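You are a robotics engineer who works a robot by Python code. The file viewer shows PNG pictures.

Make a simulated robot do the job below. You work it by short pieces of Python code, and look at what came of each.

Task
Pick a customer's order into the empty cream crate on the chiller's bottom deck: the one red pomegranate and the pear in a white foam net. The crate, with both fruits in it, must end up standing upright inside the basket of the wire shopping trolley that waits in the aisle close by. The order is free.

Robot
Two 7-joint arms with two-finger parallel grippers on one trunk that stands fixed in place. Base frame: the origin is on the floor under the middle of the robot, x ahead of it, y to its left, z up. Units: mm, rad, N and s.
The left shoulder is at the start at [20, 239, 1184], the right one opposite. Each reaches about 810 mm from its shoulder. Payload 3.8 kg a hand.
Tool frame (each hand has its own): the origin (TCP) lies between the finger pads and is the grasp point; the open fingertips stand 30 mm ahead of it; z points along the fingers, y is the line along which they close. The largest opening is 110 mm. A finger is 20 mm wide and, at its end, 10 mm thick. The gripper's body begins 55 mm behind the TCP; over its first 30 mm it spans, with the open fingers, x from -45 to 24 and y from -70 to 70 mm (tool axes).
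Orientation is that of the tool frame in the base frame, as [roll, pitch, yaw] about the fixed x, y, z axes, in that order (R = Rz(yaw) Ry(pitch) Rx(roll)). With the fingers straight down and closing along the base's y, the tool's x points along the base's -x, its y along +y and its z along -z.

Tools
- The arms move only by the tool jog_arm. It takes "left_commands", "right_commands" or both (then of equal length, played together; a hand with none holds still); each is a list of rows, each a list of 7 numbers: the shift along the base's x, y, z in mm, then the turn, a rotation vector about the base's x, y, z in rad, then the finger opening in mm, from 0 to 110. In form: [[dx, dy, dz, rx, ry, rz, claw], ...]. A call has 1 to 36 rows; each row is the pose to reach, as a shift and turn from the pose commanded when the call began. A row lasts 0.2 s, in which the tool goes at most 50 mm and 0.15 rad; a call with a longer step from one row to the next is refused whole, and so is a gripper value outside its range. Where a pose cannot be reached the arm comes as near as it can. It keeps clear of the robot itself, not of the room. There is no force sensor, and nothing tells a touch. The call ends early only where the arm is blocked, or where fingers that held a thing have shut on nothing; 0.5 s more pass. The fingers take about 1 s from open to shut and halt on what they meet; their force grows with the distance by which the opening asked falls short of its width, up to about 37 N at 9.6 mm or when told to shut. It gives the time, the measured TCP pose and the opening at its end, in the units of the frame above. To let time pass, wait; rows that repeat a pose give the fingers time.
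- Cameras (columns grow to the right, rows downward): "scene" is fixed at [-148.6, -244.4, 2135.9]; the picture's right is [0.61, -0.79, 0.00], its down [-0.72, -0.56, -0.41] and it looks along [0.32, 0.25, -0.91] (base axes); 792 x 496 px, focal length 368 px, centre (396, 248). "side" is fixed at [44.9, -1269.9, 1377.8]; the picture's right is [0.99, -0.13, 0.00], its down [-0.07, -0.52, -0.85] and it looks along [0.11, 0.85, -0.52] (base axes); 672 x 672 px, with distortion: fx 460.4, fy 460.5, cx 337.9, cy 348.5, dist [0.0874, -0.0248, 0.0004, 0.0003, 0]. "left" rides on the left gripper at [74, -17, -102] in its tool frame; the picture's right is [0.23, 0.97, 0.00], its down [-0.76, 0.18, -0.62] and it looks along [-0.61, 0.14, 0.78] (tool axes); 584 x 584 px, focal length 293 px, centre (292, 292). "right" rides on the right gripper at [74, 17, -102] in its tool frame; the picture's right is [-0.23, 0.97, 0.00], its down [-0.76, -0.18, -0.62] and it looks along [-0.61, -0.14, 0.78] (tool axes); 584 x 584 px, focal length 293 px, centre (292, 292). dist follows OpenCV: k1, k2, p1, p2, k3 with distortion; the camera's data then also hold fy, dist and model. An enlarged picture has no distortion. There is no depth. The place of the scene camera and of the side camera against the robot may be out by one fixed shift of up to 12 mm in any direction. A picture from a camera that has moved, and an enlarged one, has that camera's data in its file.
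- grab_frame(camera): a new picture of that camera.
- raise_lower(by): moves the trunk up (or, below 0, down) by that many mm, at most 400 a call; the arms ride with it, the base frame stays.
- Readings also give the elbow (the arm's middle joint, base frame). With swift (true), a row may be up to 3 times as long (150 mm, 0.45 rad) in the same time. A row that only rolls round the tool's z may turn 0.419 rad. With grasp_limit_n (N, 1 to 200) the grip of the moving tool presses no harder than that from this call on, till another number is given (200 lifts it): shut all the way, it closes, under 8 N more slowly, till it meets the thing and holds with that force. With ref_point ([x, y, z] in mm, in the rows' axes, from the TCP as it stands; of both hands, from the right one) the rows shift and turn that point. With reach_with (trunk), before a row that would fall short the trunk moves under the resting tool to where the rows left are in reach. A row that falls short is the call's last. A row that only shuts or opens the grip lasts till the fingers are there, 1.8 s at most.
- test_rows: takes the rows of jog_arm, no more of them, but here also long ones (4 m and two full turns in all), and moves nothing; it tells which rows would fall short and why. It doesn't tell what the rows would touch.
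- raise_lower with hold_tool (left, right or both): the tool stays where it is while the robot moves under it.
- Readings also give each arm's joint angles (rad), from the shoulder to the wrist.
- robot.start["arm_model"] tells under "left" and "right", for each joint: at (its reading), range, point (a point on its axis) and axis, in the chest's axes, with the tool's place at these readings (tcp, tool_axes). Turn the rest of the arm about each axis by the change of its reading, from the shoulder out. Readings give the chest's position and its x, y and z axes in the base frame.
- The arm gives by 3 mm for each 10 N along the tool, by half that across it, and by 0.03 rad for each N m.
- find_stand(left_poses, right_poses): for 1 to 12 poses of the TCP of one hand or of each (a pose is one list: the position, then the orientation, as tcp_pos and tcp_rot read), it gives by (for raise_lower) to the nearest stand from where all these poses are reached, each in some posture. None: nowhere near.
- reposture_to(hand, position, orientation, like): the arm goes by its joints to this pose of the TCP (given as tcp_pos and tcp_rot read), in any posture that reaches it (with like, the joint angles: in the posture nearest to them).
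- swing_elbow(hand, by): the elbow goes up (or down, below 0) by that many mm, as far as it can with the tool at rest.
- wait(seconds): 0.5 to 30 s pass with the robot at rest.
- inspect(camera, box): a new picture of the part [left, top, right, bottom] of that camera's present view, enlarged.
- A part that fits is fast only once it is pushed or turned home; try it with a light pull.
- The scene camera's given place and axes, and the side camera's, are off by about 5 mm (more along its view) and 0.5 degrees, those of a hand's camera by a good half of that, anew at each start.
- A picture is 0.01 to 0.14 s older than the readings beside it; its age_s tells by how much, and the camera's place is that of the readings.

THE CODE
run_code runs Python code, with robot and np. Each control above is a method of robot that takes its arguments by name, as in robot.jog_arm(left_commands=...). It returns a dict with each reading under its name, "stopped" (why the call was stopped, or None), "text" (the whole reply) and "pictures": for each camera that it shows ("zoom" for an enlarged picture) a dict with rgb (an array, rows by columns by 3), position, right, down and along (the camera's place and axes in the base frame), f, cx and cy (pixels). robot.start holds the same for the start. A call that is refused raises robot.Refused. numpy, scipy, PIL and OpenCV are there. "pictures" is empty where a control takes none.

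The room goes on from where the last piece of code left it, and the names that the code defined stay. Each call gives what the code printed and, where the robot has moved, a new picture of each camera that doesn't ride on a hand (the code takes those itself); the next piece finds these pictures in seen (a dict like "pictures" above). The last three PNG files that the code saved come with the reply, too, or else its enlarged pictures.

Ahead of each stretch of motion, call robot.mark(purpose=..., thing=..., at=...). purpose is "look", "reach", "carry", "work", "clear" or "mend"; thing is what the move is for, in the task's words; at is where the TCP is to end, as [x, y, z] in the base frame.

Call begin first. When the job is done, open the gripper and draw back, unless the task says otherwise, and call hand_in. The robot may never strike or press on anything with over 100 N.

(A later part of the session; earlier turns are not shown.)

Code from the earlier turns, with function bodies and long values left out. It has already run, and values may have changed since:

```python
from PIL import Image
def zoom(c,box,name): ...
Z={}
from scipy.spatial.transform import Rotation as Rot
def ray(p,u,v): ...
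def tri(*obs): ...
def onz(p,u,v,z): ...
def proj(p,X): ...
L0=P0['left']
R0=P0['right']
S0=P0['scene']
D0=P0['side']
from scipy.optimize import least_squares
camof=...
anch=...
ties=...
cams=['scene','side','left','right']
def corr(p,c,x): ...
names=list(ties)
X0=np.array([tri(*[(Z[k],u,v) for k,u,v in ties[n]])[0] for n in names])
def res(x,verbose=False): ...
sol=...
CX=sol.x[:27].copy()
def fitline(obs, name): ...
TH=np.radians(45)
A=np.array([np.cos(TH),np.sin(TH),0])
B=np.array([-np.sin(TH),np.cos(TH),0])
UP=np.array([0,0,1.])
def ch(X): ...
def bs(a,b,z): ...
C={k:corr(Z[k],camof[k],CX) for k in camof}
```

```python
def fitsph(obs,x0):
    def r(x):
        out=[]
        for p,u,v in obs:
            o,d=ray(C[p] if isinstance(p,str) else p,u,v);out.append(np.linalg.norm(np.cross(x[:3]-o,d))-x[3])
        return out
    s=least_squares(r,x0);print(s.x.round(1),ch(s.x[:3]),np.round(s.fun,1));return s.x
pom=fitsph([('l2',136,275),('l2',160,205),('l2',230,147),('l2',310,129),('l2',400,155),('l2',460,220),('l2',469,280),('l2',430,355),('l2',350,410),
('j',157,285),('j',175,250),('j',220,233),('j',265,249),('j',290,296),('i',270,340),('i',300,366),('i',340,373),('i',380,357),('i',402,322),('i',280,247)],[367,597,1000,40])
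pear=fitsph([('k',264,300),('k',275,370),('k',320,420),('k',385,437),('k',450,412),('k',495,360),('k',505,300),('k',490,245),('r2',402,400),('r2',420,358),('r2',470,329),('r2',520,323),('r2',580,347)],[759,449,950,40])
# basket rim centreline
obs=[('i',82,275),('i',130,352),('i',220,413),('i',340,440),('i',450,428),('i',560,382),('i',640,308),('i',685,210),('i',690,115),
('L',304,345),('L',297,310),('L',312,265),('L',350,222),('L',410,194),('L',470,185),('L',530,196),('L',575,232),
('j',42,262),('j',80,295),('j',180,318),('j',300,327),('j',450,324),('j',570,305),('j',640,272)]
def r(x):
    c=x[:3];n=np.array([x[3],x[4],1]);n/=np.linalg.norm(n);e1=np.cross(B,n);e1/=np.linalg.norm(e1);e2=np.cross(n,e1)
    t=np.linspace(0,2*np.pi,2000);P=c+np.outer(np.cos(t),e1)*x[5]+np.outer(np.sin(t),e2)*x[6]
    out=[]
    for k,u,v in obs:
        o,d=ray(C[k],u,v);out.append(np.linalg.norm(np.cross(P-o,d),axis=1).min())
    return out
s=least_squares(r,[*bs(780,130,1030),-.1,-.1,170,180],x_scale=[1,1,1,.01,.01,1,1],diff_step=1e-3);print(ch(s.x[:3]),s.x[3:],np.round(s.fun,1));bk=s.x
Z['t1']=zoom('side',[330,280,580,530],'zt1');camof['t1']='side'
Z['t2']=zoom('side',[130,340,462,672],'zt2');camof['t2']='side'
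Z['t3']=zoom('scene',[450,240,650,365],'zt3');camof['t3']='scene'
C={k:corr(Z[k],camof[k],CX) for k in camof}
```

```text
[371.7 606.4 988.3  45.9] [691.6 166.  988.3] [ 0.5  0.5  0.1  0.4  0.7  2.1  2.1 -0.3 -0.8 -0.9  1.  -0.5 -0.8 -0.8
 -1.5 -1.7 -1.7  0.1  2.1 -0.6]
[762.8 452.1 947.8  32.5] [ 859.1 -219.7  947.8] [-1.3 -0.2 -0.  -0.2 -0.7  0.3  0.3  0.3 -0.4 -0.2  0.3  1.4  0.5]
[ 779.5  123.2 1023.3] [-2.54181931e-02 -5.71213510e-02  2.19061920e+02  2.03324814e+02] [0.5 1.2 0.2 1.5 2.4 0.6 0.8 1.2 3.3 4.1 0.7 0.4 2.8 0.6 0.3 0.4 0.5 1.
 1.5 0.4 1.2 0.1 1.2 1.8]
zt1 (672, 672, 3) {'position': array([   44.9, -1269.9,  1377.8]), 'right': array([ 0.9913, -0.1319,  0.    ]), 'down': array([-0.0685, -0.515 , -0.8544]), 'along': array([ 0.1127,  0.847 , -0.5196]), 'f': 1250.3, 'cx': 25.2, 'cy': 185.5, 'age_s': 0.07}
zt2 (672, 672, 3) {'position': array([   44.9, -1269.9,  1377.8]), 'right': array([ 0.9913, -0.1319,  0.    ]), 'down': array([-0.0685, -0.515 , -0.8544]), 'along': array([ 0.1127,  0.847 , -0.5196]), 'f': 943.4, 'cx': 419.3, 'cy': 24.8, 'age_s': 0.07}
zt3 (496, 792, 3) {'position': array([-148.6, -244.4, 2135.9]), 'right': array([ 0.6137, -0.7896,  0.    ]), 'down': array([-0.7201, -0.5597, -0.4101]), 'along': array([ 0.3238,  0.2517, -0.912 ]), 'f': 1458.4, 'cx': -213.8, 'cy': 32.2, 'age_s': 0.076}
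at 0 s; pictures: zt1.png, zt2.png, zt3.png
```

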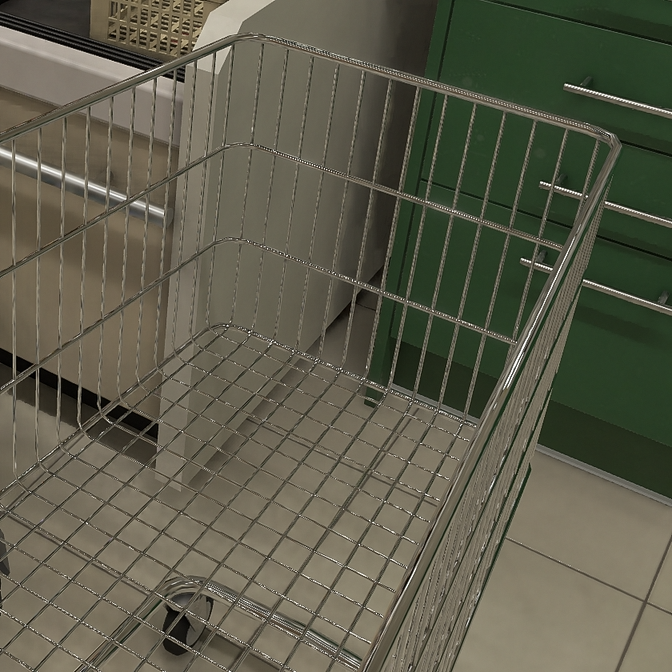

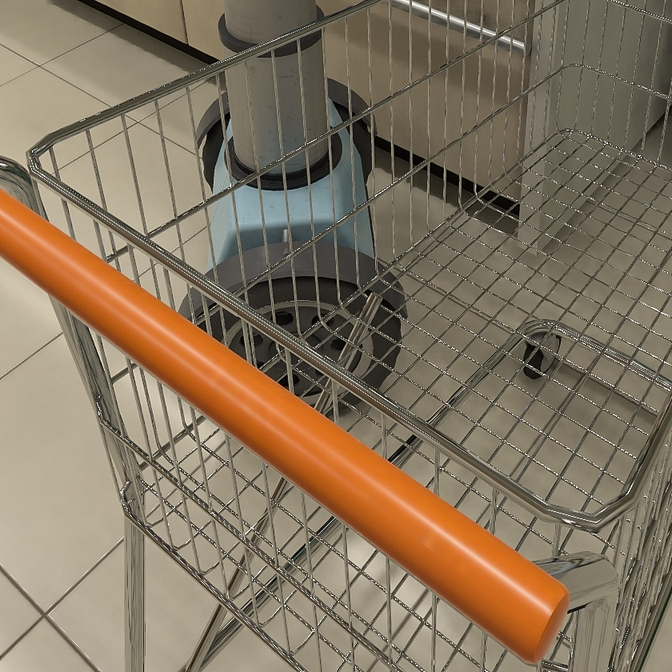

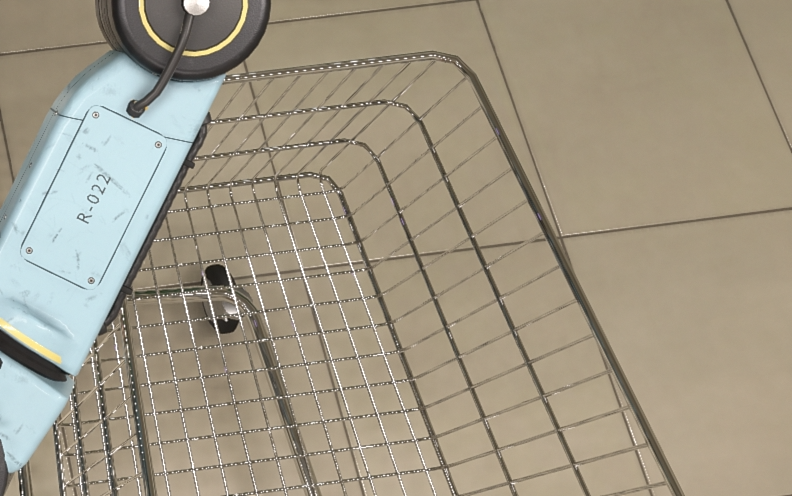

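```python
for n,o in {'TFR':[('t3',455,60),('t1',612,137),('R',112,312)],'TFL':[('t1',245,37),('R',150,172)],
 'BFL':[('t1',223,326),('L',60,120),('R',205,131)],'BFR':[('t3',327,178),('t1',497,433)]}.items():
    X,e=tri(*[(C[k],u,v) for k,u,v in o]);print(n,X,ch(X),e)
def line3(obs,name,x0):
    def r(x):
        P=bs(0,x[0],x[1]);t=bs(1,x[2],x[3]);out=[]
        for k,u,v in obs:
            o,d=ray(C[k],u,v);m=np.cross(t,d);m/=np.linalg.norm(m);out.append((P-o)@m)
        return out
    s=least_squares(r,x0,x_scale=[1,1,.001,.001]);print(name,s.x.round(3),np.round(s.fun,1));return s.x
line3([('t1',2,138),('t1',220,45),('t2',60,132),('t2',370,2),('e',186,260),('e',203,440),('R',3,80),('R',135,160)],'left top',[-330,900,0,0])
line3([('t1',608,165),('t1',372,670),('t3',480,90),('t3',683,494),('e',600,470),('R',3,290),('R',90,311)],'right top',[-730,900,0,0])
line3([('t1',2,487),('t1',205,333),('t2',390,268),('L',2,40),('L',55,103),('R',190,112),('e',232,300)],'left bottom',[-330,500,0,0])
for k,u,v in [('e',458,455),('t3',327,178),('t3',455,494)]:
    print(ch(onz(C[k],u,v,540)))
for k,u,v in [('t2',33,158),('t2',590,520)]:
    print(ch(onz(C[k],u,v,930)))
```

```text
TFR [ 679.2 -416.4  857.8] [ 185.8 -774.7  857.8] [4.0, 2.7, 2.9]
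TFL [ 427.8 -174.8  860. ] [ 178.9 -426.1  860. ] [0.9, 0.9]
BFL [ 438.4 -177.9  501.7] [ 184.2 -435.8  501.7] [3.7, 7.8, 4.6]
BFR [ 655.3 -412.9  525.4] [ 171.4 -755.3  525.4] [6.8, 6.8]
left top [-3.80144e+02  8.60707e+02 -2.80000e-01  6.10000e-02] [  3.8   4.3   0.6   3.1 -38.6  13.   29.1  -6.8]
right top [-7.98240e+02  8.76954e+02  8.90000e-02 -6.70000e-02] [ 0.6  0.3 -1.9  1.  -1.2  2.2 -0.7]
left bottom [-4.17639e+02  5.12909e+02  1.00000e-02 -1.46000e-01] [ -3.9   1.1   2.1 -11.8   9.8  -2.2   4.6]
[-583.9 -812.   540. ]
[ 171.6 -755.4  540. ]
[-185.7 -792.4  540. ]
[-600.2 -377.2  930. ]
[-598.1 -840.9  930. ]
at 0 s; pictures: none, as the robot has not moved
```

```python
AM=robot.start['arm_model']
def fk(h,q,cz,full=False):
    m=AM[h];R=np.eye(3);t=np.zeros(3);pts=[];axs=[];Rs=[]
    for i in range(7):
        p=R@np.array(m['point'][i])+t;a=R@np.array(m['axis'][i]);a/=np.linalg.norm(a)
        pts.append(p);axs.append(a)
        Ri=Rot.from_rotvec(a*(q[i]-m['at'][i])).as_matrix()
        R=Ri@R;t=Ri@(t-p)+p;Rs.append((R.copy(),t.copy()))
    off=np.array([0,0,cz]);P=R@np.array(m['tcp'])+t+off;T=R@np.array(m['tool_axes']).T
    if full:return P,T,np.array(pts)+off,np.array(axs)
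    return P,T
for q4 in (0.035,0.2,0.3,0.4,0.5,0.6,0.7,.8):
    q=np.array(AM['left']['at']);q[3]=q4;_,_,pts,_=fk('left',q,0,True);print(q4,np.linalg.norm(pts[5]-pts[1]).round(1))
CH=np.c_[A,B,UP]
def ori(tilt,yaw,roll=0):
    # tilt from vertical toward heading yaw (deg, chiller axes); roll about tool z; roll 0: camera on robot side/below
    R0_=np.diag([-1.,1,-1])
    return CH@Rot.from_euler('z',yaw,degrees=True).as_matrix()@Rot.from_euler('y',-tilt,degrees=True).as_matrix()@R0_@Rot.from_euler('z',roll,degrees=True).as_matrix()
def rpy(R):return Rot.from_matrix(R).as_euler('xyz')
def pose(P,R):return [float(v) for v in (*P,*rpy(R))]
print(robot.find_stand(left_poses=[pose(pear[:3],ori(60,-25,180))])['text'])
print(robot.find_stand(left_poses=[pose(pear[:3],ori(52,-25,0))])['text'])
print(robot.find_stand(right_poses=[pose(bs(457,-157,717),ori(4,5,0))])['text'])
print(robot.find_stand(right_poses=[pose(bs(457,-157,717),ori(4,5,180))])['text'])
Rn=Rot.from_euler('xyz',robot.start['left_tcp_rot']).as_matrix()
row=[*(pom[:3]-robot.start['left_tcp_pos']),*Rot.from_matrix(ori(25,0)@Rn.T).as_rotvec(),110]
print(robot.test_rows(left_commands=[[float(v) for v in row]]))
```

```text
0.035 620.9
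0.2 622.8
0.3 621.8
0.4 619.4
0.5 615.4
0.6 609.8
0.7 602.7
0.8 594.1
by: None
by: None
by: None
by: None
{'stopped': None, 'text': 'every row is in reach', 'every row is in reach': '', 'pictures': {}}
at 0 s; pictures: scene, side
```

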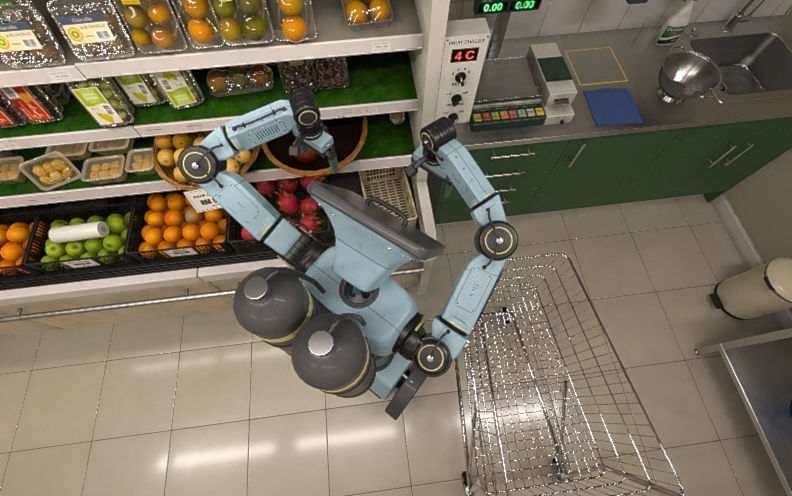

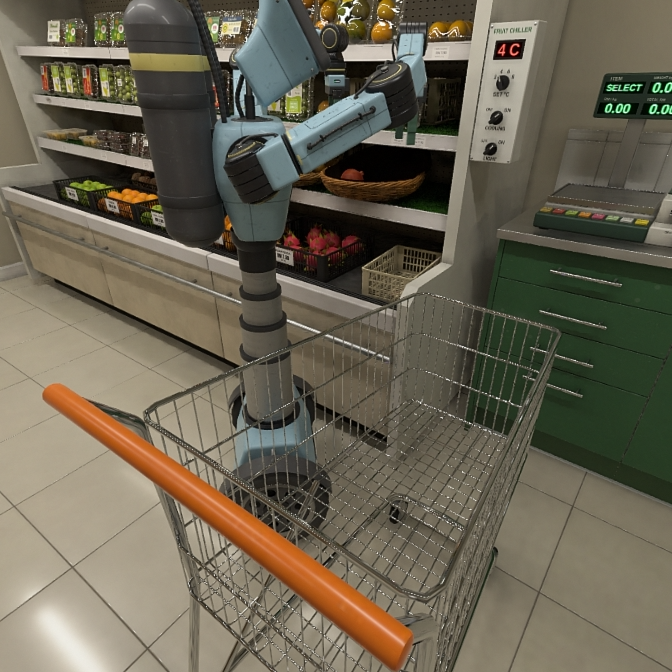

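```python
shL=np.array([20.8,238,0]);shR=np.array([20.8,-239.6,0])
def wd(P,R,sh):w=P-190*R[:,2]-sh;return np.hypot(w[0],w[1]).round(0),w[2].round(0)
for tilt,yaw,roll,back in [(60,-25,180,0),(60,-25,180,15),(70,-28,180,0),(70,-28,180,15),(80,-28,180,10),(70,-28,0,15),(60,-25,180,40),(60,-25,180,80)]:
    R=ori(tilt,yaw,roll);P=pear[:3]-back*R[:,2]
    print('pear',tilt,yaw,roll,back,wd(P,R,shL),robot.find_stand(left_poses=[pose(P,R)])['text'])
for a in (457,445,430,410,380):
    for roll in (90,-90):
        R=ori(4,5,roll);P=bs(a,-157,717)
        print('crate',a,roll,wd(P,R,shR),robot.find_stand(right_poses=[pose(P,R)])['text'])
def trow(h,P,R,w=110,st=None):
    st=st or robot.start
    Rn=Rot.from_euler('xyz',st[h+'_tcp_rot']).as_matrix()
    return [float(v) for v in [*(P-st[h+'_tcp_pos']),*Rot.from_matrix(R@Rn.T).as_rotvec(),w]]
print(robot.test_rows(left_commands=[trow('left',pear[:3],ori(60,-25,0))])['text'])
print(robot.test_rows(right_commands=[trow('right',bs(457,-157,717),ori(4,5,-90))])['text'])
```

```text
pear 60 -25 180 0 (np.float64(608.0), np.float64(1043.0)) by: None
pear 60 -25 180 15 (np.float64(595.0), np.float64(1050.0)) by: None
pear 70 -28 180 0 (np.float64(594.0), np.float64(1013.0)) by: None
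pear 70 -28 180 15 (np.float64(580.0), np.float64(1018.0)) by: -100.0
pear 80 -28 180 10 (np.float64(575.0), np.float64(983.0)) by: -200.0
pear 70 -28 0 15 (np.float64(580.0), np.float64(1018.0)) by: -100.0
pear 60 -25 180 40 (np.float64(574.0), np.float64(1063.0)) by: -100.0
pear 60 -25 180 80 (np.float64(539.0), np.float64(1083.0)) by: -100.0
crate 457 90 (np.float64(599.0), np.float64(907.0)) by: None
crate 457 -90 (np.float64(599.0), np.float64(907.0)) by: None
crate 445 90 (np.float64(587.0), np.float64(907.0)) by: None
crate 445 -90 (np.float64(587.0), np.float64(907.0)) by: None
crate 430 90 (np.float64(572.0), np.float64(907.0)) by: -200.0
crate 430 -90 (np.float64(572.0), np.float64(907.0)) by: -200.0
crate 410 90 (np.float64(552.0), np.float64(907.0)) by: -200.0
crate 410 -90 (np.float64(552.0), np.float64(907.0)) by: -200.0
crate 380 90 (np.float64(522.0), np.float64(907.0)) by: -200.0
crate 380 -90 (np.float64(522.0), np.float64(907.0)) by: -200.0
left hand would fall short: row 1 (row 1: joint 1, 2 at its end (1 is at the shoulder); short by 97.0 mm and 0.175 rad; the last pose is in reach with the trunk moved by -50.0 mm; with reach_with the robot looks for a place from which the rows are in reach)
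right hand would fall short: row 1 (row 1: joint 7 at its end (1 is at the shoulder); short by 263.0 mm and 1.204 rad; no clear posture reaches the last pose from here; with reach_with the robot looks for a place from which the rows are in reach)
at 0 s; pictures: scene, side
```

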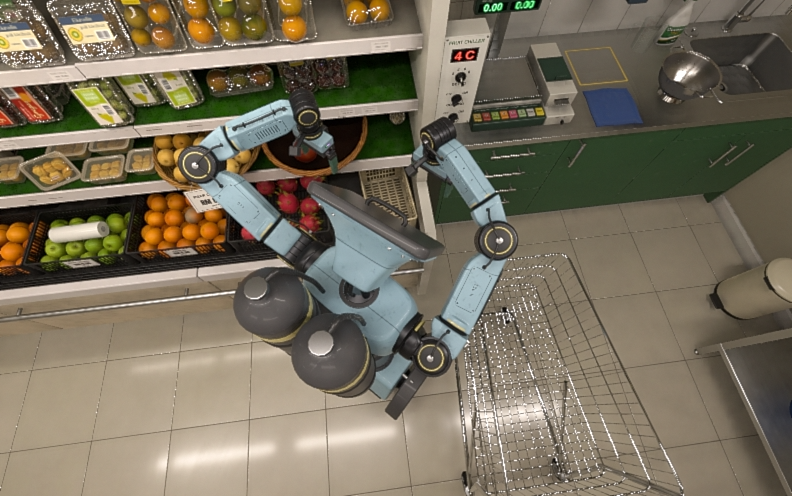

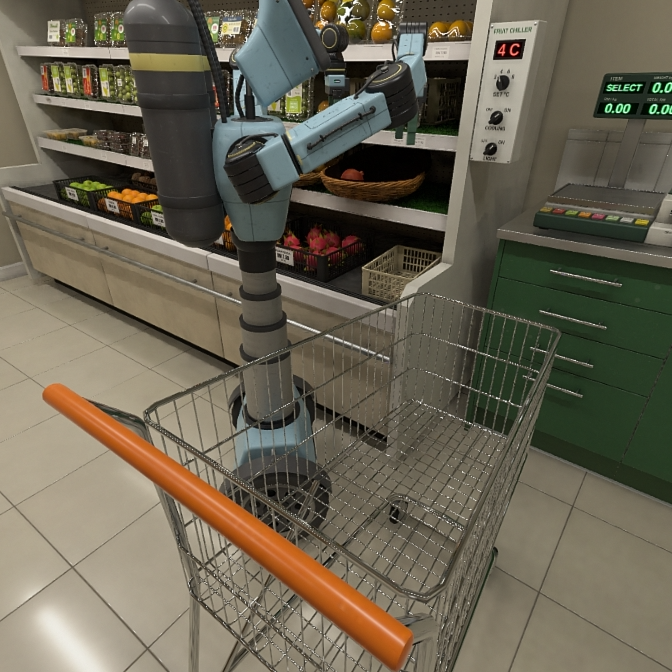

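```python
LO={h:np.array(AM[h]['range'])[:,0] for h in AM};HI={h:np.array(AM[h]['range'])[:,1] for h in AM}
def jac(h,q,cz):
    P,T,pts,axs=fk(h,q,cz,True)
    return P,T,pts,np.vstack([np.cross(axs,P-pts).T/1000,axs.T])
def ik(h,P,R,q0,cz,it=80,lam=1e-3):
    q=np.array(q0,float)
    for _ in range(it):
        p,T,pts,J=jac(h,q,cz)
        e=np.r_[(P-p)/1000,Rot.from_matrix(R@T.T).as_rotvec()]
        if np.linalg.norm(e)<2e-4:break
        dq=J.T@np.linalg.solve(J@J.T+lam*np.eye(6)*min(1,np.linalg.norm(e)*10),e)
        dq*=min(1,.3/np.abs(dq).max());q=np.clip(q+dq,LO[h],HI[h])
    return q,np.linalg.norm(e)
def swivel(h,q):
    _,_,pts,_=fk(h,q,0,True);s,e,w=pts[1],pts[3],pts[5];n=(w-s)/np.linalg.norm(w-s)
    up=UP-n*(n@UP);up/=np.linalg.norm(up);out=np.cross(up,n)*(1 if h=='left' else -1)
    return np.degrees(np.arctan2((e-s)@up,(e-s)@out))
def iks(h,P,R,cz,sw,n=14,seed=0):
    rng=np.random.default_rng(seed);S=[]
    def r(q):
        p,T=fk(h,q,cz);return np.r_[(P-p)/300,Rot.from_matrix(R@T.T).as_rotvec(),np.radians((swivel(h,q)-sw+180)%360-180)*.3]
    for _ in range(n):
        s=least_squares(r,rng.uniform(LO[h],HI[h]),bounds=(LO[h],HI[h]),max_nfev=40)
        if s.cost<1e-6 and not any(np.abs(s.x-t).max()<.05 for t in S):S.append(s.x)
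    return S
np.set_printoptions(suppress=True,precision=2,linewidth=160)
import time;t0=time.time()
for nm,P,R,cz,sw in [('pom0',pom[:3],ori(25,0,0),1184,20),('pom180',pom[:3],ori(45,0,180),1184,20),('pear180',pear[:3],ori(60,-25,180),1060,20),('pear0',pear[:3],ori(60,-25,0),1060,20),('crate0',bs(530,-130,715),ori(10,0,0),1060,20)]:
    for q in iks('left',P,R,cz,sw,n=8):print(nm,q)
print(time.time()-t0)
from PIL import ImageDraw
import itertools
def boxpts(x,y,z):return np.array(list(itertools.product(x,y,z)),float)
def drawbox(dr,p,V,col,s=1):
    uv=proj(p,V)*s
    for i in range(8):
        for j in (1,2,4):
            if not i&j:dr.line([*uv[i],*uv[i|j]],fill=col)
def gboxes(h,w=110):
    sg=-1 if h=='left' else 1
    cr=np.array([-.23*sg,.97,0]);cd=np.array([-.76,-.18*sg,-.62]);ca=np.array([-.61,-.14*sg,.78])
    cam=boxpts((-17,17),(-17,17),(-28,2))@np.array([cr,cd,ca])+[74,17*sg,-102]
    return {'body':boxpts((-45,24),(-70,70),(-85,-55)),'body2':boxpts((-45,26),(-62,62),(-118,-85)),'f1':boxpts((-10,10),(w/2,w/2+10),(-55,30)),'f2':boxpts((-10,10),(-w/2-10,-w/2),(-55,30)),'cam':cam}
for k,h in (('i','left'),('g','right'),('d','left')):
    im=Image.fromarray(Z[k]['rgb']);im=im.resize((im.width*2,im.height*2),Image.LANCZOS);dr=ImageDraw.Draw(im)
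    Rn=Rot.from_euler('xyz',robot.start[h+'_tcp_rot']).as_matrix()
    for n,V in gboxes(h).items():drawbox(dr,C[k],V@Rn.T+robot.start[h+'_tcp_pos'],'red' if n=='cam' else 'yellow',2)
    im.save('ov'+k+'.png')
```

```text
pom0 [ 0.26  1.8  -0.54  1.81 -1.81  1.02 -2.06]
pom180 [ 0.65  1.8  -1.    2.02 -2.41  0.95  1.5 ]
pear180 [ 1.65  0.54 -1.96  0.61 -1.95  0.53  0.83]
pear180 [ 1.65  0.54 -1.96  0.61  1.19 -0.53 -2.31]
pear0 [ 1.65  0.54 -1.96  0.61  1.19 -0.53  0.83]
pear0 [ 1.65  0.54 -1.96  0.61 -1.95  0.53 -2.31]
crate0 [ 1.56  0.8  -2.06  1.71  1.3  -1.12  1.8 ]
crate0 [ 1.56  0.8  -2.06  1.71 -1.84  1.12 -1.34]
2.299323797225952
at 0 s; pictures: ovi.png, ovg.png, ovd.png
```

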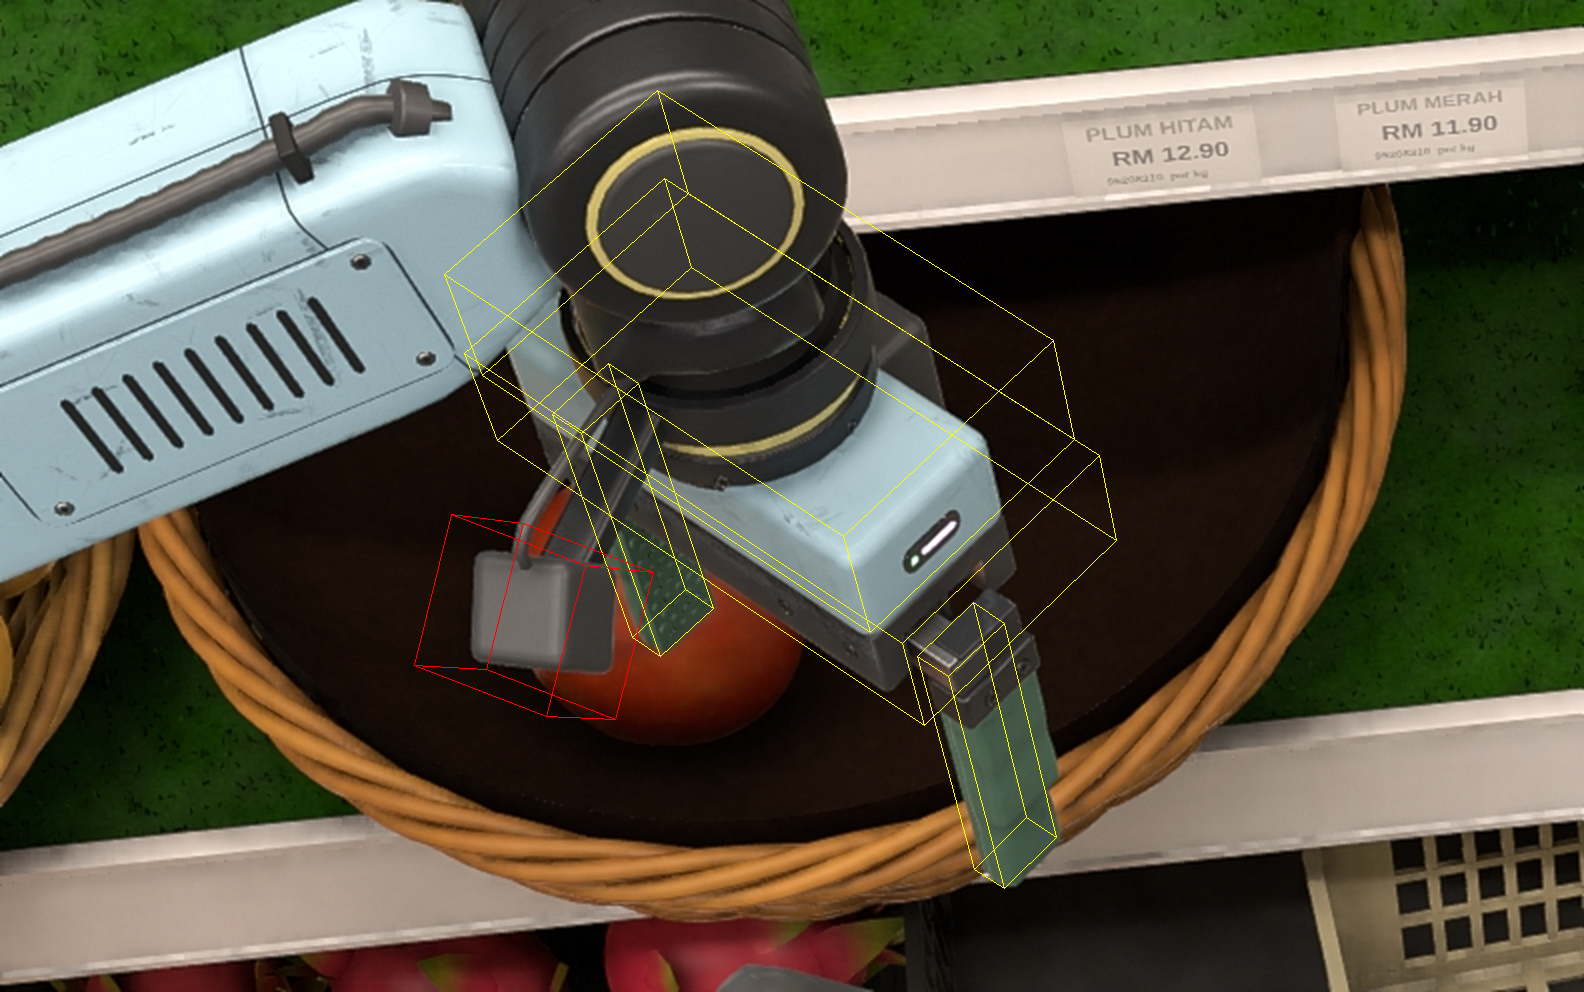

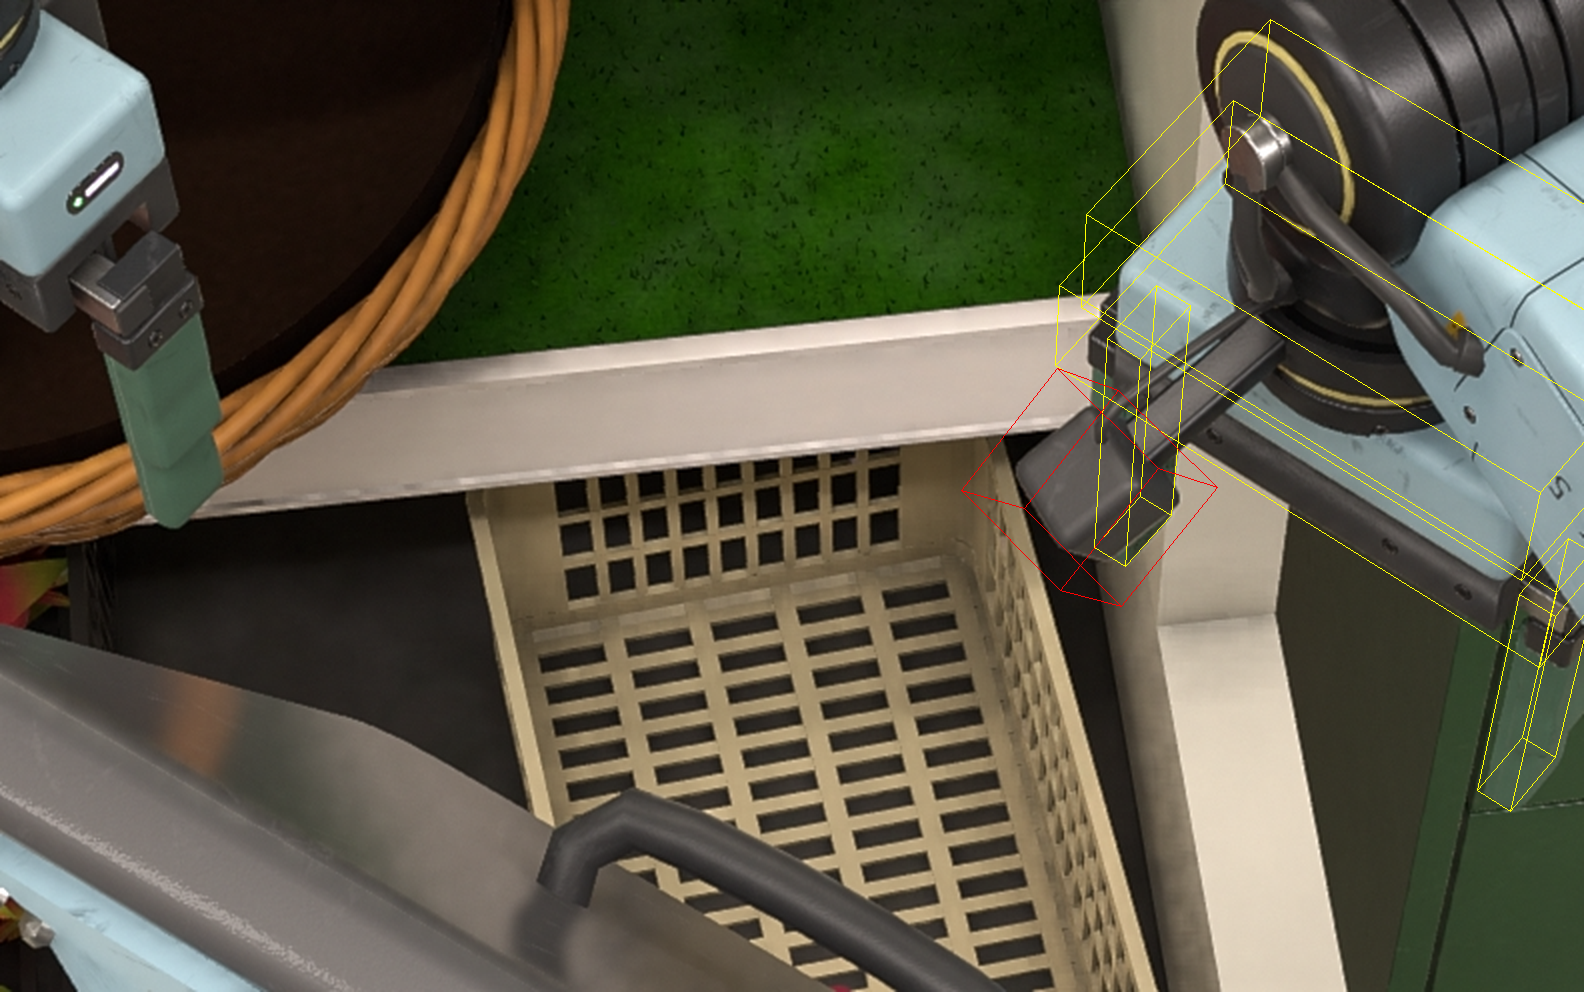

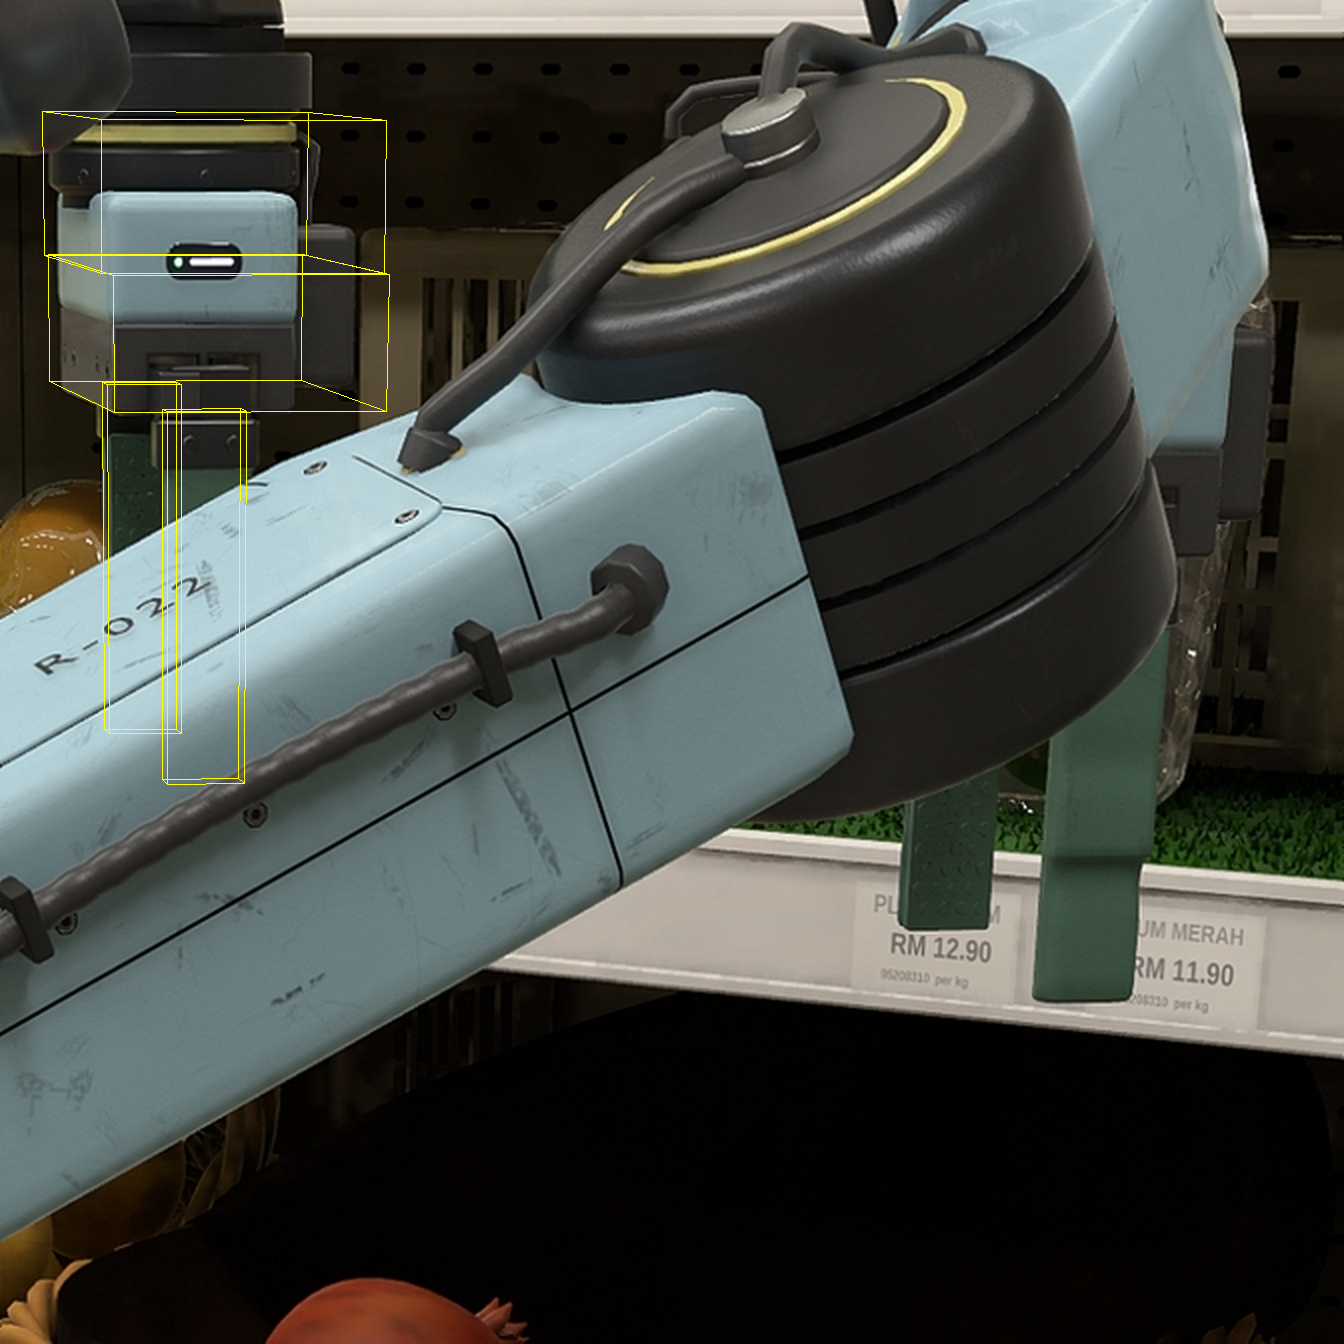

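```python
fitline([('a',2,30),('a',500,-6+0),('S',420,36),('S',5,70),('D',470,43),('D',345,44)],'shelf3 top')
fitline([('l1',106,166),('l1',300,5),('r1',27,270),('r1',183,2),('f',2,417),('f',308,513)],'ledge back top')
fitline([('l1',137,202),('l1',405,2),('r1',57,298),('r1',247,2),('f',2,385),('f',290,462)],'grille back')
def sbox(P,a,b,z):
    c=np.array([sum(a),sum(b),sum(z)])/2;hh=np.array([a[1]-a[0],b[1]-b[0],z[1]-z[0]])/2
    q=np.abs(P-c)-hh;return np.linalg.norm(np.maximum(q,0),axis=1)+np.minimum(q.max(1),0)
from scipy.spatial import cKDTree
def basketcloud(shift=0):
    x=bk;c=x[:3];n=np.array([x[3],x[4],1]);n/=np.linalg.norm(n);e1=np.cross(B,n);e1/=np.linalg.norm(e1);e2=np.cross(n,e1)
    t=np.linspace(0,2*np.pi,400);out=[]
    for f,dz in [(1,0),(.98,-10),(.95,-20),(.92,-30),(.88,-42),(.84,-52),(.79,-62),(.73,-72),(.66,-80),(.58,-85)]:
        out.append(c+n*dz+np.outer(np.cos(t),e1)*x[5]*f+np.outer(np.sin(t),e2)*x[6]*f)
    return np.vstack(out)@CH+[0,shift,0]
KD=cKDTree(basketcloud());KD2=cKDTree(basketcloud(430))
CY=np.radians(5.2);CU=np.array([np.cos(CY),np.sin(CY),0]);CV=np.array([-np.sin(CY),np.cos(CY),0]);C0=np.array([452,-157,0.])
def cr(u,v,z):return C0+CU*u+CV*v+UP*z
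def scrate(P):
    Q=np.c_[(P-C0)@CU,(P-C0)@CV,P[:,2]]
    return np.min([sbox(Q,(0,9),(-101,101),(659,763)),sbox(Q,(286,295),(-101,101),(659,763)),sbox(Q,(0,295),(-101,-92),(659,763)),sbox(Q,(0,295),(92,101),(659,763))],0)
def sseg(P,p,q):
    p=np.array(p,float);d=np.array(q,float)-p;t=np.clip((P-p)@d/(d@d),0,1);return np.linalg.norm(P-p-np.outer(t,d),axis=1)
ENV={'wall':lambda P:sbox(P,(631,1200),(-323,-278),(0,2000)),'lowwall':lambda P:sbox(P,(330,632),(-323,-277),(0,779)),
'panel':lambda P:sbox(P,(590,720),(-470,-322),(1060,1400)),
'sh1':lambda P:sbox(P,(648,1200),(-280,1500),(880,918)),'lip1':lambda P:sbox(P,(647,664),(-280,1500),(880,935)),
'sh2':lambda P:sbox(P,(703,1200),(-280,1500),(1126,1176)),'sh3':lambda P:sbox(P,(740,1200),(-280,1500),(1176,1900)),
'basket':lambda P:KD.query(P)[0]-12,'basket2':lambda P:np.minimum(KD2.query(P)[0]-12,sbox(P,(510,900),(380,700),(900,1060))),
'deck':lambda P:sbox(P,(330,1200),(-280,1500),(0,660)),'dragon':lambda P:sbox(P,(430,900),(110,1500),(0,800)),'crate':scrate,
'trolley':lambda P:np.min([sbox(P,(-620,200),(-430,-370),(480,900)),sbox(P,(-620,200),(-850,-765),(480,900)),sbox(P,(170,200),(-780,-420),(480,866))],0)}
def grid(x,y,z,st=10):
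    f=lambda r:np.linspace(r[0],r[1],max(2,int(abs(r[1]-r[0])/st)+1));return boxpts(f(x),f(y),f(z))
import functools
@functools.lru_cache(None)
def gcloud(h,w):
    sg=-1 if h=='left' else 1
    M=np.array([[-.23*sg,.97,0],[-.76,-.18*sg,-.62],[-.61,-.14*sg,.78]])
    t=np.linspace(0,2*np.pi,16,endpoint=False)
    return {'cam':np.vstack([grid((-13,13),(-13,13),(-25,1))@M+[74,17*sg,-102],grid((30,70),(-5+10*sg,5+10*sg),(-135,-115))]),
     'body':np.vstack([grid((-24,24),(-61,61),(-103,-55),15),grid((-45,-24),(-35,35),(-96,-55))]),
     'fing':np.vstack([grid((-10,10),(s*w/2,s*(w/2+10)),(0,30)) for s in(1,-1)]+[grid((-12,12),(s*w/2,s*(w/2+15)),(-55,0)) for s in(1,-1)]),
     'flange':np.vstack([np.c_[34*np.cos(t),34*np.sin(t),np.full(16,z)] for z in(-103,-120,-135,-150,-165)])}
def clear_tool(h,P,R,w,q=None,cz=None,held=None,skip=()):
    parts={k:((V@R.T+P)@CH,0) for k,V in gcloud(h,int(w)).items()}
    if held is not None:parts['held']=(((held[0]@R.T)+P)@CH,held[1])
    if q is None:parts['wrist']=(((P-190*R[:,2])@CH)[None],45)
    else:
        _,_,pts,axs=fk(h,q,cz,True);t=np.linspace(0,1,14)[:,None]
        a6=axs[5];e1=axs[4];e2=np.cross(a6,e1);tt=np.linspace(0,2*np.pi,16,endpoint=False)
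        parts['wrist']=(np.vstack([pts[5]+a6*s+36*(np.outer(np.cos(tt),e1)+np.outer(np.sin(tt),e2)) for s in(-44,-22,0,22,44)])@CH,0)
        parts['fore']=((pts[5]+(pts[4]-pts[5])*t*1.3)@CH,36+14*t[:,0]);parts['elbow']=((pts[3]@CH)[None],68);parts['upper']=((pts[1]+(pts[3]-pts[1])*t)@CH,52)
    out=[]
    for k,(V,r) in parts.items():
        for n,f in ENV.items():
            if n in skip or (k,n) in skip:continue
            out.append((round(float((f(V)-r).min())),k,n))
    return sorted(out)
for roll in (0,180):
  for yaw in (-20,0,15,30):
    for tilt in ((20,25,30) if roll==0 else (40,45,50)):
        R=ori(tilt,yaw,roll);print('pom',roll,yaw,tilt,clear_tool('left',pom[:3]-8*R[:,2],R,110)[:4])
for roll in (0,180):
  for yaw in (-15,-20,-25):
    for tilt in ((50,55) if roll==0 else (55,60,65)):
        R=ori(tilt,yaw,roll);P=pear[:3]-10*R[:,2];print('pear',roll,yaw,tilt,wd(P,R,shL),clear_tool('left',P,R,88)[:5])
```

```text
shelf3 top 44.34 [ 702.7 1422.5] [ 3.6 -1.1 -0.4 -2.1 -3.1  3.1]
ledge back top 45.77 [387.5 668.6] [ 0.6 -0.3 -0.4  0.2  0.4 -0.4]
grille back 45.07 [431.8 669.6] [ 0.8  1.6 -1.7 -1.  -3.1  3.6]
pom 0 -20 20 [(14, 'fing', 'basket'), (21, 'flange', 'sh2'), (25, 'body', 'sh2'), (29, 'cam', 'basket')]
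pom 0 -20 25 [(14, 'fing', 'basket'), (18, 'cam', 'basket'), (25, 'body', 'sh2'), (30, 'fing', 'lip1')]
pom 0 -20 30 [(9, 'cam', 'basket'), (15, 'fing', 'basket'), (28, 'body', 'sh2'), (30, 'fing', 'lip1')]
pom 0 0 20 [(8, 'fing', 'basket'), (24, 'flange', 'sh2'), (25, 'body', 'sh2'), (32, 'cam', 'basket')]
pom 0 0 25 [(8, 'fing', 'basket'), (21, 'cam', 'basket'), (28, 'body', 'sh2'), (33, 'body', 'basket')]
pom 0 0 30 [(9, 'cam', 'basket'), (9, 'fing', 'basket'), (29, 'body', 'basket'), (35, 'body', 'sh2')]
pom 0 15 20 [(5, 'fing', 'basket'), (23, 'flange', 'sh2'), (25, 'body', 'sh2'), (31, 'fing', 'lip1')]
pom 0 15 25 [(5, 'fing', 'basket'), (24, 'cam', 'basket'), (25, 'body', 'sh2'), (31, 'fing', 'lip1')]
pom 0 15 30 [(5, 'fing', 'basket'), (13, 'cam', 'basket'), (28, 'body', 'basket'), (29, 'body', 'sh2')]
pom 0 30 20 [(0, 'fing', 'basket'), (18, 'flange', 'sh2'), (25, 'body', 'sh2'), (25, 'wrist', 'sh2')]
pom 0 30 25 [(1, 'fing', 'basket'), (24, 'body', 'sh2'), (28, 'flange', 'sh2'), (29, 'fing', 'lip1')]
pom 0 30 30 [(1, 'fing', 'basket'), (19, 'cam', 'basket'), (26, 'body', 'sh2'), (29, 'fing', 'lip1')]
pom 180 -20 40 [(3, 'cam', 'sh2'), (11, 'body', 'basket'), (16, 'fing', 'basket'), (31, 'flange', 'basket')]
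pom 180 -20 45 [(3, 'body', 'basket'), (15, 'cam', 'sh2'), (17, 'fing', 'basket'), (21, 'flange', 'basket')]
pom 180 -20 50 [(-6, 'body', 'basket'), (11, 'flange', 'basket'), (18, 'fing', 'basket'), (27, 'cam', 'sh2')]
pom 180 0 40 [(11, 'cam', 'sh2'), (11, 'fing', 'basket'), (13, 'body', 'basket'), (36, 'flange', 'basket')]
pom 180 0 45 [(5, 'body', 'basket'), (12, 'fing', 'basket'), (23, 'cam', 'sh2'), (26, 'flange', 'basket')]
pom 180 0 50 [(-3, 'body', 'basket'), (13, 'fing', 'basket'), (16, 'flange', 'basket'), (34, 'cam', 'sh2')]
pom 180 15 40 [(6, 'fing', 'basket'), (13, 'cam', 'sh2'), (17, 'body', 'basket'), (35, 'fing', 'lip1')]
pom 180 15 45 [(7, 'fing', 'basket'), (10, 'body', 'basket'), (24, 'cam', 'sh2'), (31, 'flange', 'basket')]
pom 180 15 50 [(1, 'body', 'basket'), (8, 'fing', 'basket'), (22, 'flange', 'basket'), (35, 'cam', 'sh2')]
pom 180 30 40 [(3, 'fing', 'basket'), (15, 'cam', 'sh2'), (23, 'body', 'basket'), (30, 'fing', 'lip1')]
pom 180 30 45 [(3, 'fing', 'basket'), (16, 'body', 'basket'), (24, 'cam', 'sh2'), (31, 'fing', 'lip1')]
pom 180 30 50 [(4, 'fing', 'basket'), (9, 'body', 'basket'), (30, 'flange', 'basket'), (32, 'fing', 'lip1')]
pear 0 -15 50 (np.float64(625.0), np.float64(1076.0)) [(1, 'fing', 'wall'), (5, 'wrist', 'sh2'), (8, 'body', 'wall'), (9, 'fing', 'sh1'), (30, 'cam', 'sh1')]
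pear 0 -15 55 (np.float64(614.0), np.float64(1063.0)) [(0, 'fing', 'wall'), (10, 'body', 'wall'), (10, 'fing', 'sh1'), (17, 'cam', 'sh1'), (19, 'wrist', 'sh2')]
pear 0 -20 50 (np.float64(621.0), np.float64(1076.0)) [(0, 'fing', 'wall'), (5, 'wrist', 'sh2'), (9, 'fing', 'sh1'), (13, 'body', 'wall'), (30, 'cam', 'sh1')]
pear 0 -20 55 (np.float64(611.0), np.float64(1063.0)) [(0, 'fing', 'wall'), (10, 'fing', 'sh1'), (15, 'body', 'wall'), (17, 'cam', 'sh1'), (18, 'wrist', 'sh2')]
pear 0 -25 50 (np.float64(619.0), np.float64(1076.0)) [(0, 'fing', 'wall'), (5, 'wrist', 'sh2'), (9, 'fing', 'sh1'), (18, 'body', 'wall'), (30, 'cam', 'sh1')]
pear 0 -25 55 (np.float64(609.0), np.float64(1063.0)) [(0, 'fing', 'wall'), (10, 'fing', 'sh1'), (17, 'cam', 'sh1'), (18, 'wrist', 'sh2'), (20, 'body', 'wall')]
pear 180 -15 55 (np.float64(614.0), np.float64(1063.0)) [(0, 'fing', 'wall'), (10, 'body', 'wall'), (10, 'fing', 'sh1'), (19, 'wrist', 'sh2'), (24, 'cam', 'sh2')]
pear 180 -15 60 (np.float64(606.0), np.float64(1048.0)) [(0, 'fing', 'wall'), (11, 'body', 'wall'), (11, 'fing', 'sh1'), (23, 'body', 'sh1'), (28, 'cam', 'sh2')]
pear 180 -15 65 (np.float64(598.0), np.float64(1032.0)) [(0, 'fing', 'wall'), (12, 'body', 'wall'), (12, 'fing', 'sh1'), (16, 'body', 'sh1'), (33, 'cam', 'sh2')]
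pear 180 -20 55 (np.float64(611.0), np.float64(1063.0)) [(0, 'fing', 'wall'), (10, 'fing', 'sh1'), (15, 'body', 'wall'), (18, 'wrist', 'sh2'), (24, 'cam', 'sh2')]
pear 180 -20 60 (np.float64(602.0), np.float64(1048.0)) [(0, 'fing', 'wall'), (11, 'fing', 'sh1'), (16, 'body', 'wall'), (23, 'body', 'sh1'), (28, 'cam', 'sh2')]
pear 180 -20 65 (np.float64(594.0), np.float64(1032.0)) [(0, 'fing', 'wall'), (12, 'fing', 'sh1'), (16, 'body', 'sh1'), (18, 'body', 'wall'), (33, 'cam', 'sh2')]
pear 180 -25 55 (np.float64(609.0), np.float64(1063.0)) [(0, 'fing', 'wall'), (10, 'fing', 'sh1'), (18, 'wrist', 'sh2'), (20, 'body', 'wall'), (24, 'cam', 'sh2')]
pear 180 -25 60 (np.float64(600.0), np.float64(1048.0)) [(0, 'fing', 'wall'), (11, 'fing', 'sh1'), (22, 'body', 'wall'), (23, 'body', 'sh1'), (26, 'wrist', 'basket')]
pear 180 -25 65 (np.float64(592.0), np.float64(1032.0)) [(0, 'fing', 'wall'), (12, 'fing', 'sh1'), (16, 'body', 'sh1'), (20, 'wrist', 'basket'), (24, 'body', 'wall')]
at 0 s; pictures: none, as the robot has not moved
```

```python
ENV['sh3']=lambda P:sbox(P,(690,1200),(-280,1500),(1176,1900))
qL0=np.array(robot.start['left_joint angles']);qR0=np.array(robot.start['right_joint angles'])
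def iksw(h,P,R,cz,sw,q0):
    def r(q):
        p,T=fk(h,q,cz);return np.r_[(P-p)/300,Rot.from_matrix(R@T.T).as_rotvec(),np.radians((swivel(h,q)-sw+180)%360-180)*.1]
    s=least_squares(r,np.clip(q0,LO[h]+1e-3,HI[h]-1e-3),bounds=(LO[h],HI[h]),max_nfev=80);return s.x,s.cost
def jpath(h,q0,q1,cz,w=110,held=None,verbose=False):
    p0,_=fk(h,q0,cz);p1,_=fk(h,q1,cz);dev=0;low=1e9;cl=[]
    for s in np.linspace(0,1,13):
        q=q0+(q1-q0)*s;P,R=fk(h,q,cz);dev=max(dev,sseg(P[None],p0,p1)[0]);low=min(low,P[2]-min(p0[2],p1[2]))
        c=clear_tool(h,P,R,w,q,cz,held)[0];cl.append(c)
        if verbose:print(ch(P),(R[:,2]@CH),c)
    return round(dev),round(low),min(cl)
print('swivel start',swivel('left',qL0))
for cz in (1184,1110):
  for sw in (-45,-30,-15,50,65,80):
    R=ori(25,-15);P=bs(610,185,1110)
    q,c=iksw('left',P,R,cz,sw,[.2,1.2,-.5,2,1.2,-1,1] if sw<0 else [2.7,.9,-2.5,2,2.2,-1.3,1]);print('A',cz,sw,q,round(c,6),jpath('left',qL0,q,cz))
  for sw in (-20,0,20,40,60):
    R=ori(55,-20);P=bs(640,-150,1050)
    q,c=iksw('left',P,R,cz,sw,[1.6,.8,-2,1.5,1.2,-1,1]);print('C',cz,sw,q,round(c,6),jpath('left',qL0,q,cz))
  qa,e=ik('left',bs(590,170,1110),ori(25,-15),qL0,cz);print('post pom',qa,swivel('left',qa))
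  for sw in (-20,0,20,40):
    R=ori(15,-10);P=bs(520,-130,930)
    q,c=iksw('left',P,R,cz,sw,[1.6,.8,-2,1.5,1.2,-1,1]);print('B',cz,sw,q,round(c,6),jpath('left',qa,q,cz,92,(np.array([[0,0,8.]]),47)))
```

```text
swivel start 13.03902570505081
A 1184 -45 [ 2.95  1.99 -2.24  2.08  1.16 -2.01  0.57] 7e-06 (121, -7, (34, 'fore', 'basket2'))
A 1184 -30 [ 2.49  1.89 -1.94  2.08  1.28 -1.82  0.64] 0.0 (85, 0, (49, 'fing', 'basket'))
A 1184 -15 [ 1.77  1.87 -1.39  2.08  1.41 -1.59  0.69] 0.0 (49, 0, (52, 'fing', 'basket'))
A 1184 50 [ 0.27  2.48 -0.72  2.08  2.07 -0.61  0.51] 0.0 (50, 0, (52, 'fing', 'basket'))
A 1184 65 [ 0.17  2.57 -0.74  2.07  2.24 -0.51  0.38] 7.9e-05 (59, 0, (52, 'fing', 'basket'))
A 1184 80 [ 0.17  2.57 -0.74  2.07  2.25 -0.5   0.38] 0.000744 (60, 0, (52, 'fing', 'basket'))
C 1184 -20 [ 1.02  0.93 -0.95  1.94  0.41 -1.51  1.21] 0.0 (152, -15, (-6, 'fing', 'basket'))
C 1184 0 [ 1.5   1.02 -1.56  1.94  0.56 -1.37  1.47] 0.0 (155, -22, (-10, 'fing', 'basket'))
C 1184 20 [ 1.98  0.94 -2.17  1.94  0.68 -1.2   1.72] 0.0 (144, -40, (-10, 'fing', 'basket'))
C 1184 40 [ 2.24  0.76 -2.57  1.94  0.74 -1.02  1.95] 5e-06 (127, -58, (-10, 'fing', 'basket'))
C 1184 60 [ 2.24  0.75 -2.57  1.93  0.74 -1.02  1.95] 0.000724 (127, -59, (-9, 'fing', 'basket'))
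post pom [ 0.93  2.04 -0.81  2.16  1.59 -1.24  0.8 ] 8.56412539398176
B 1184 -20 [ 0.97  0.85 -1.02  1.92  0.97 -1.75  1.48] 0.0 (48, 0, (-57, 'held', 'basket'))
B 1184 0 [ 1.39  0.93 -1.56  1.92  1.16 -1.49  1.63] 0.0 (46, 0, (-53, 'held', 'basket'))
B 1184 20 [ 1.81  0.86 -2.11  1.92  1.33 -1.21  1.72] 0.0 (40, 0, (-53, 'held', 'basket'))
B 1184 40 [ 2.09  0.67 -2.52  1.92  1.49 -0.92  1.78] 0.0 (32, -8, (-55, 'held', 'basket'))
A 1110 -45 [ 2.79  1.76 -2.02  1.97  1.35 -2.01  0.64] 9.1e-05 (73, -18, (25, 'fore', 'basket2'))
A 1110 -30 [ 2.22  1.74 -1.54  1.97  1.43 -1.9   0.66] 0.0 (53, -5, (42, 'fing', 'basket'))
A 1110 -15 [ 1.28  1.83 -0.77  1.97  1.57 -1.68  0.67] 0.0 (21, 0, (52, 'fing', 'basket'))
A 1110 50 [ 0.33  2.57 -0.63  1.97  2.29 -0.8   0.34] 8e-06 (44, -2, (52, 'fing', 'basket'))
A 1110 65 [ 0.32  2.57 -0.63  1.97  2.29 -0.8   0.34] 0.000453 (45, -2, (52, 'fing', 'basket'))
A 1110 80 [ 0.32  2.57 -0.63  1.96  2.29 -0.79  0.34] 0.001575 (45, -3, (52, 'body', 'sh3'))
C 1110 -20 [ 1.24  0.94 -0.98  1.93  0.56 -1.61  1.15] 0.0 (150, -36, (-11, 'fing', 'basket'))
C 1110 0 [ 1.71  1.02 -1.59  1.93  0.73 -1.43  1.39] 0.0 (150, -47, (-9, 'fing', 'basket'))
C 1110 20 [ 2.18  0.93 -2.2   1.93  0.87 -1.21  1.6 ] 0.0 (139, -65, (-11, 'fing', 'basket'))
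C 1110 40 [ 2.42  0.75 -2.57  1.93  0.95 -1.01  1.78] 1.2e-05 (126, -82, (-11, 'fing', 'basket'))
C 1110 60 [ 2.42  0.75 -2.57  1.92  0.95 -1.01  1.78] 0.000782 (126, -82, (-11, 'fing', 'basket'))
post pom [ 0.98  1.95 -0.57  2.05  1.67 -1.54  0.75] -4.583897432441804
B 1110 -20 [ 1.15  0.86 -1.02  1.94  1.12 -1.87  1.5 ] 0.0 (50, 0, (-54, 'held', 'basket'))
B 1110 0 [ 1.58  0.94 -1.57  1.94  1.32 -1.59  1.61] 0.0 (48, 0, (-54, 'held', 'basket'))
B 1110 20 [ 2.01  0.86 -2.13  1.94  1.49 -1.29  1.66] 0.0 (41, 0, (-53, 'held', 'basket'))
B 1110 40 [ 2.29  0.67 -2.53  1.94  1.68 -1.    1.65] 0.0 (32, -6, (-53, 'held', 'basket'))
at 0 s; pictures: none, as the robot has not moved
```

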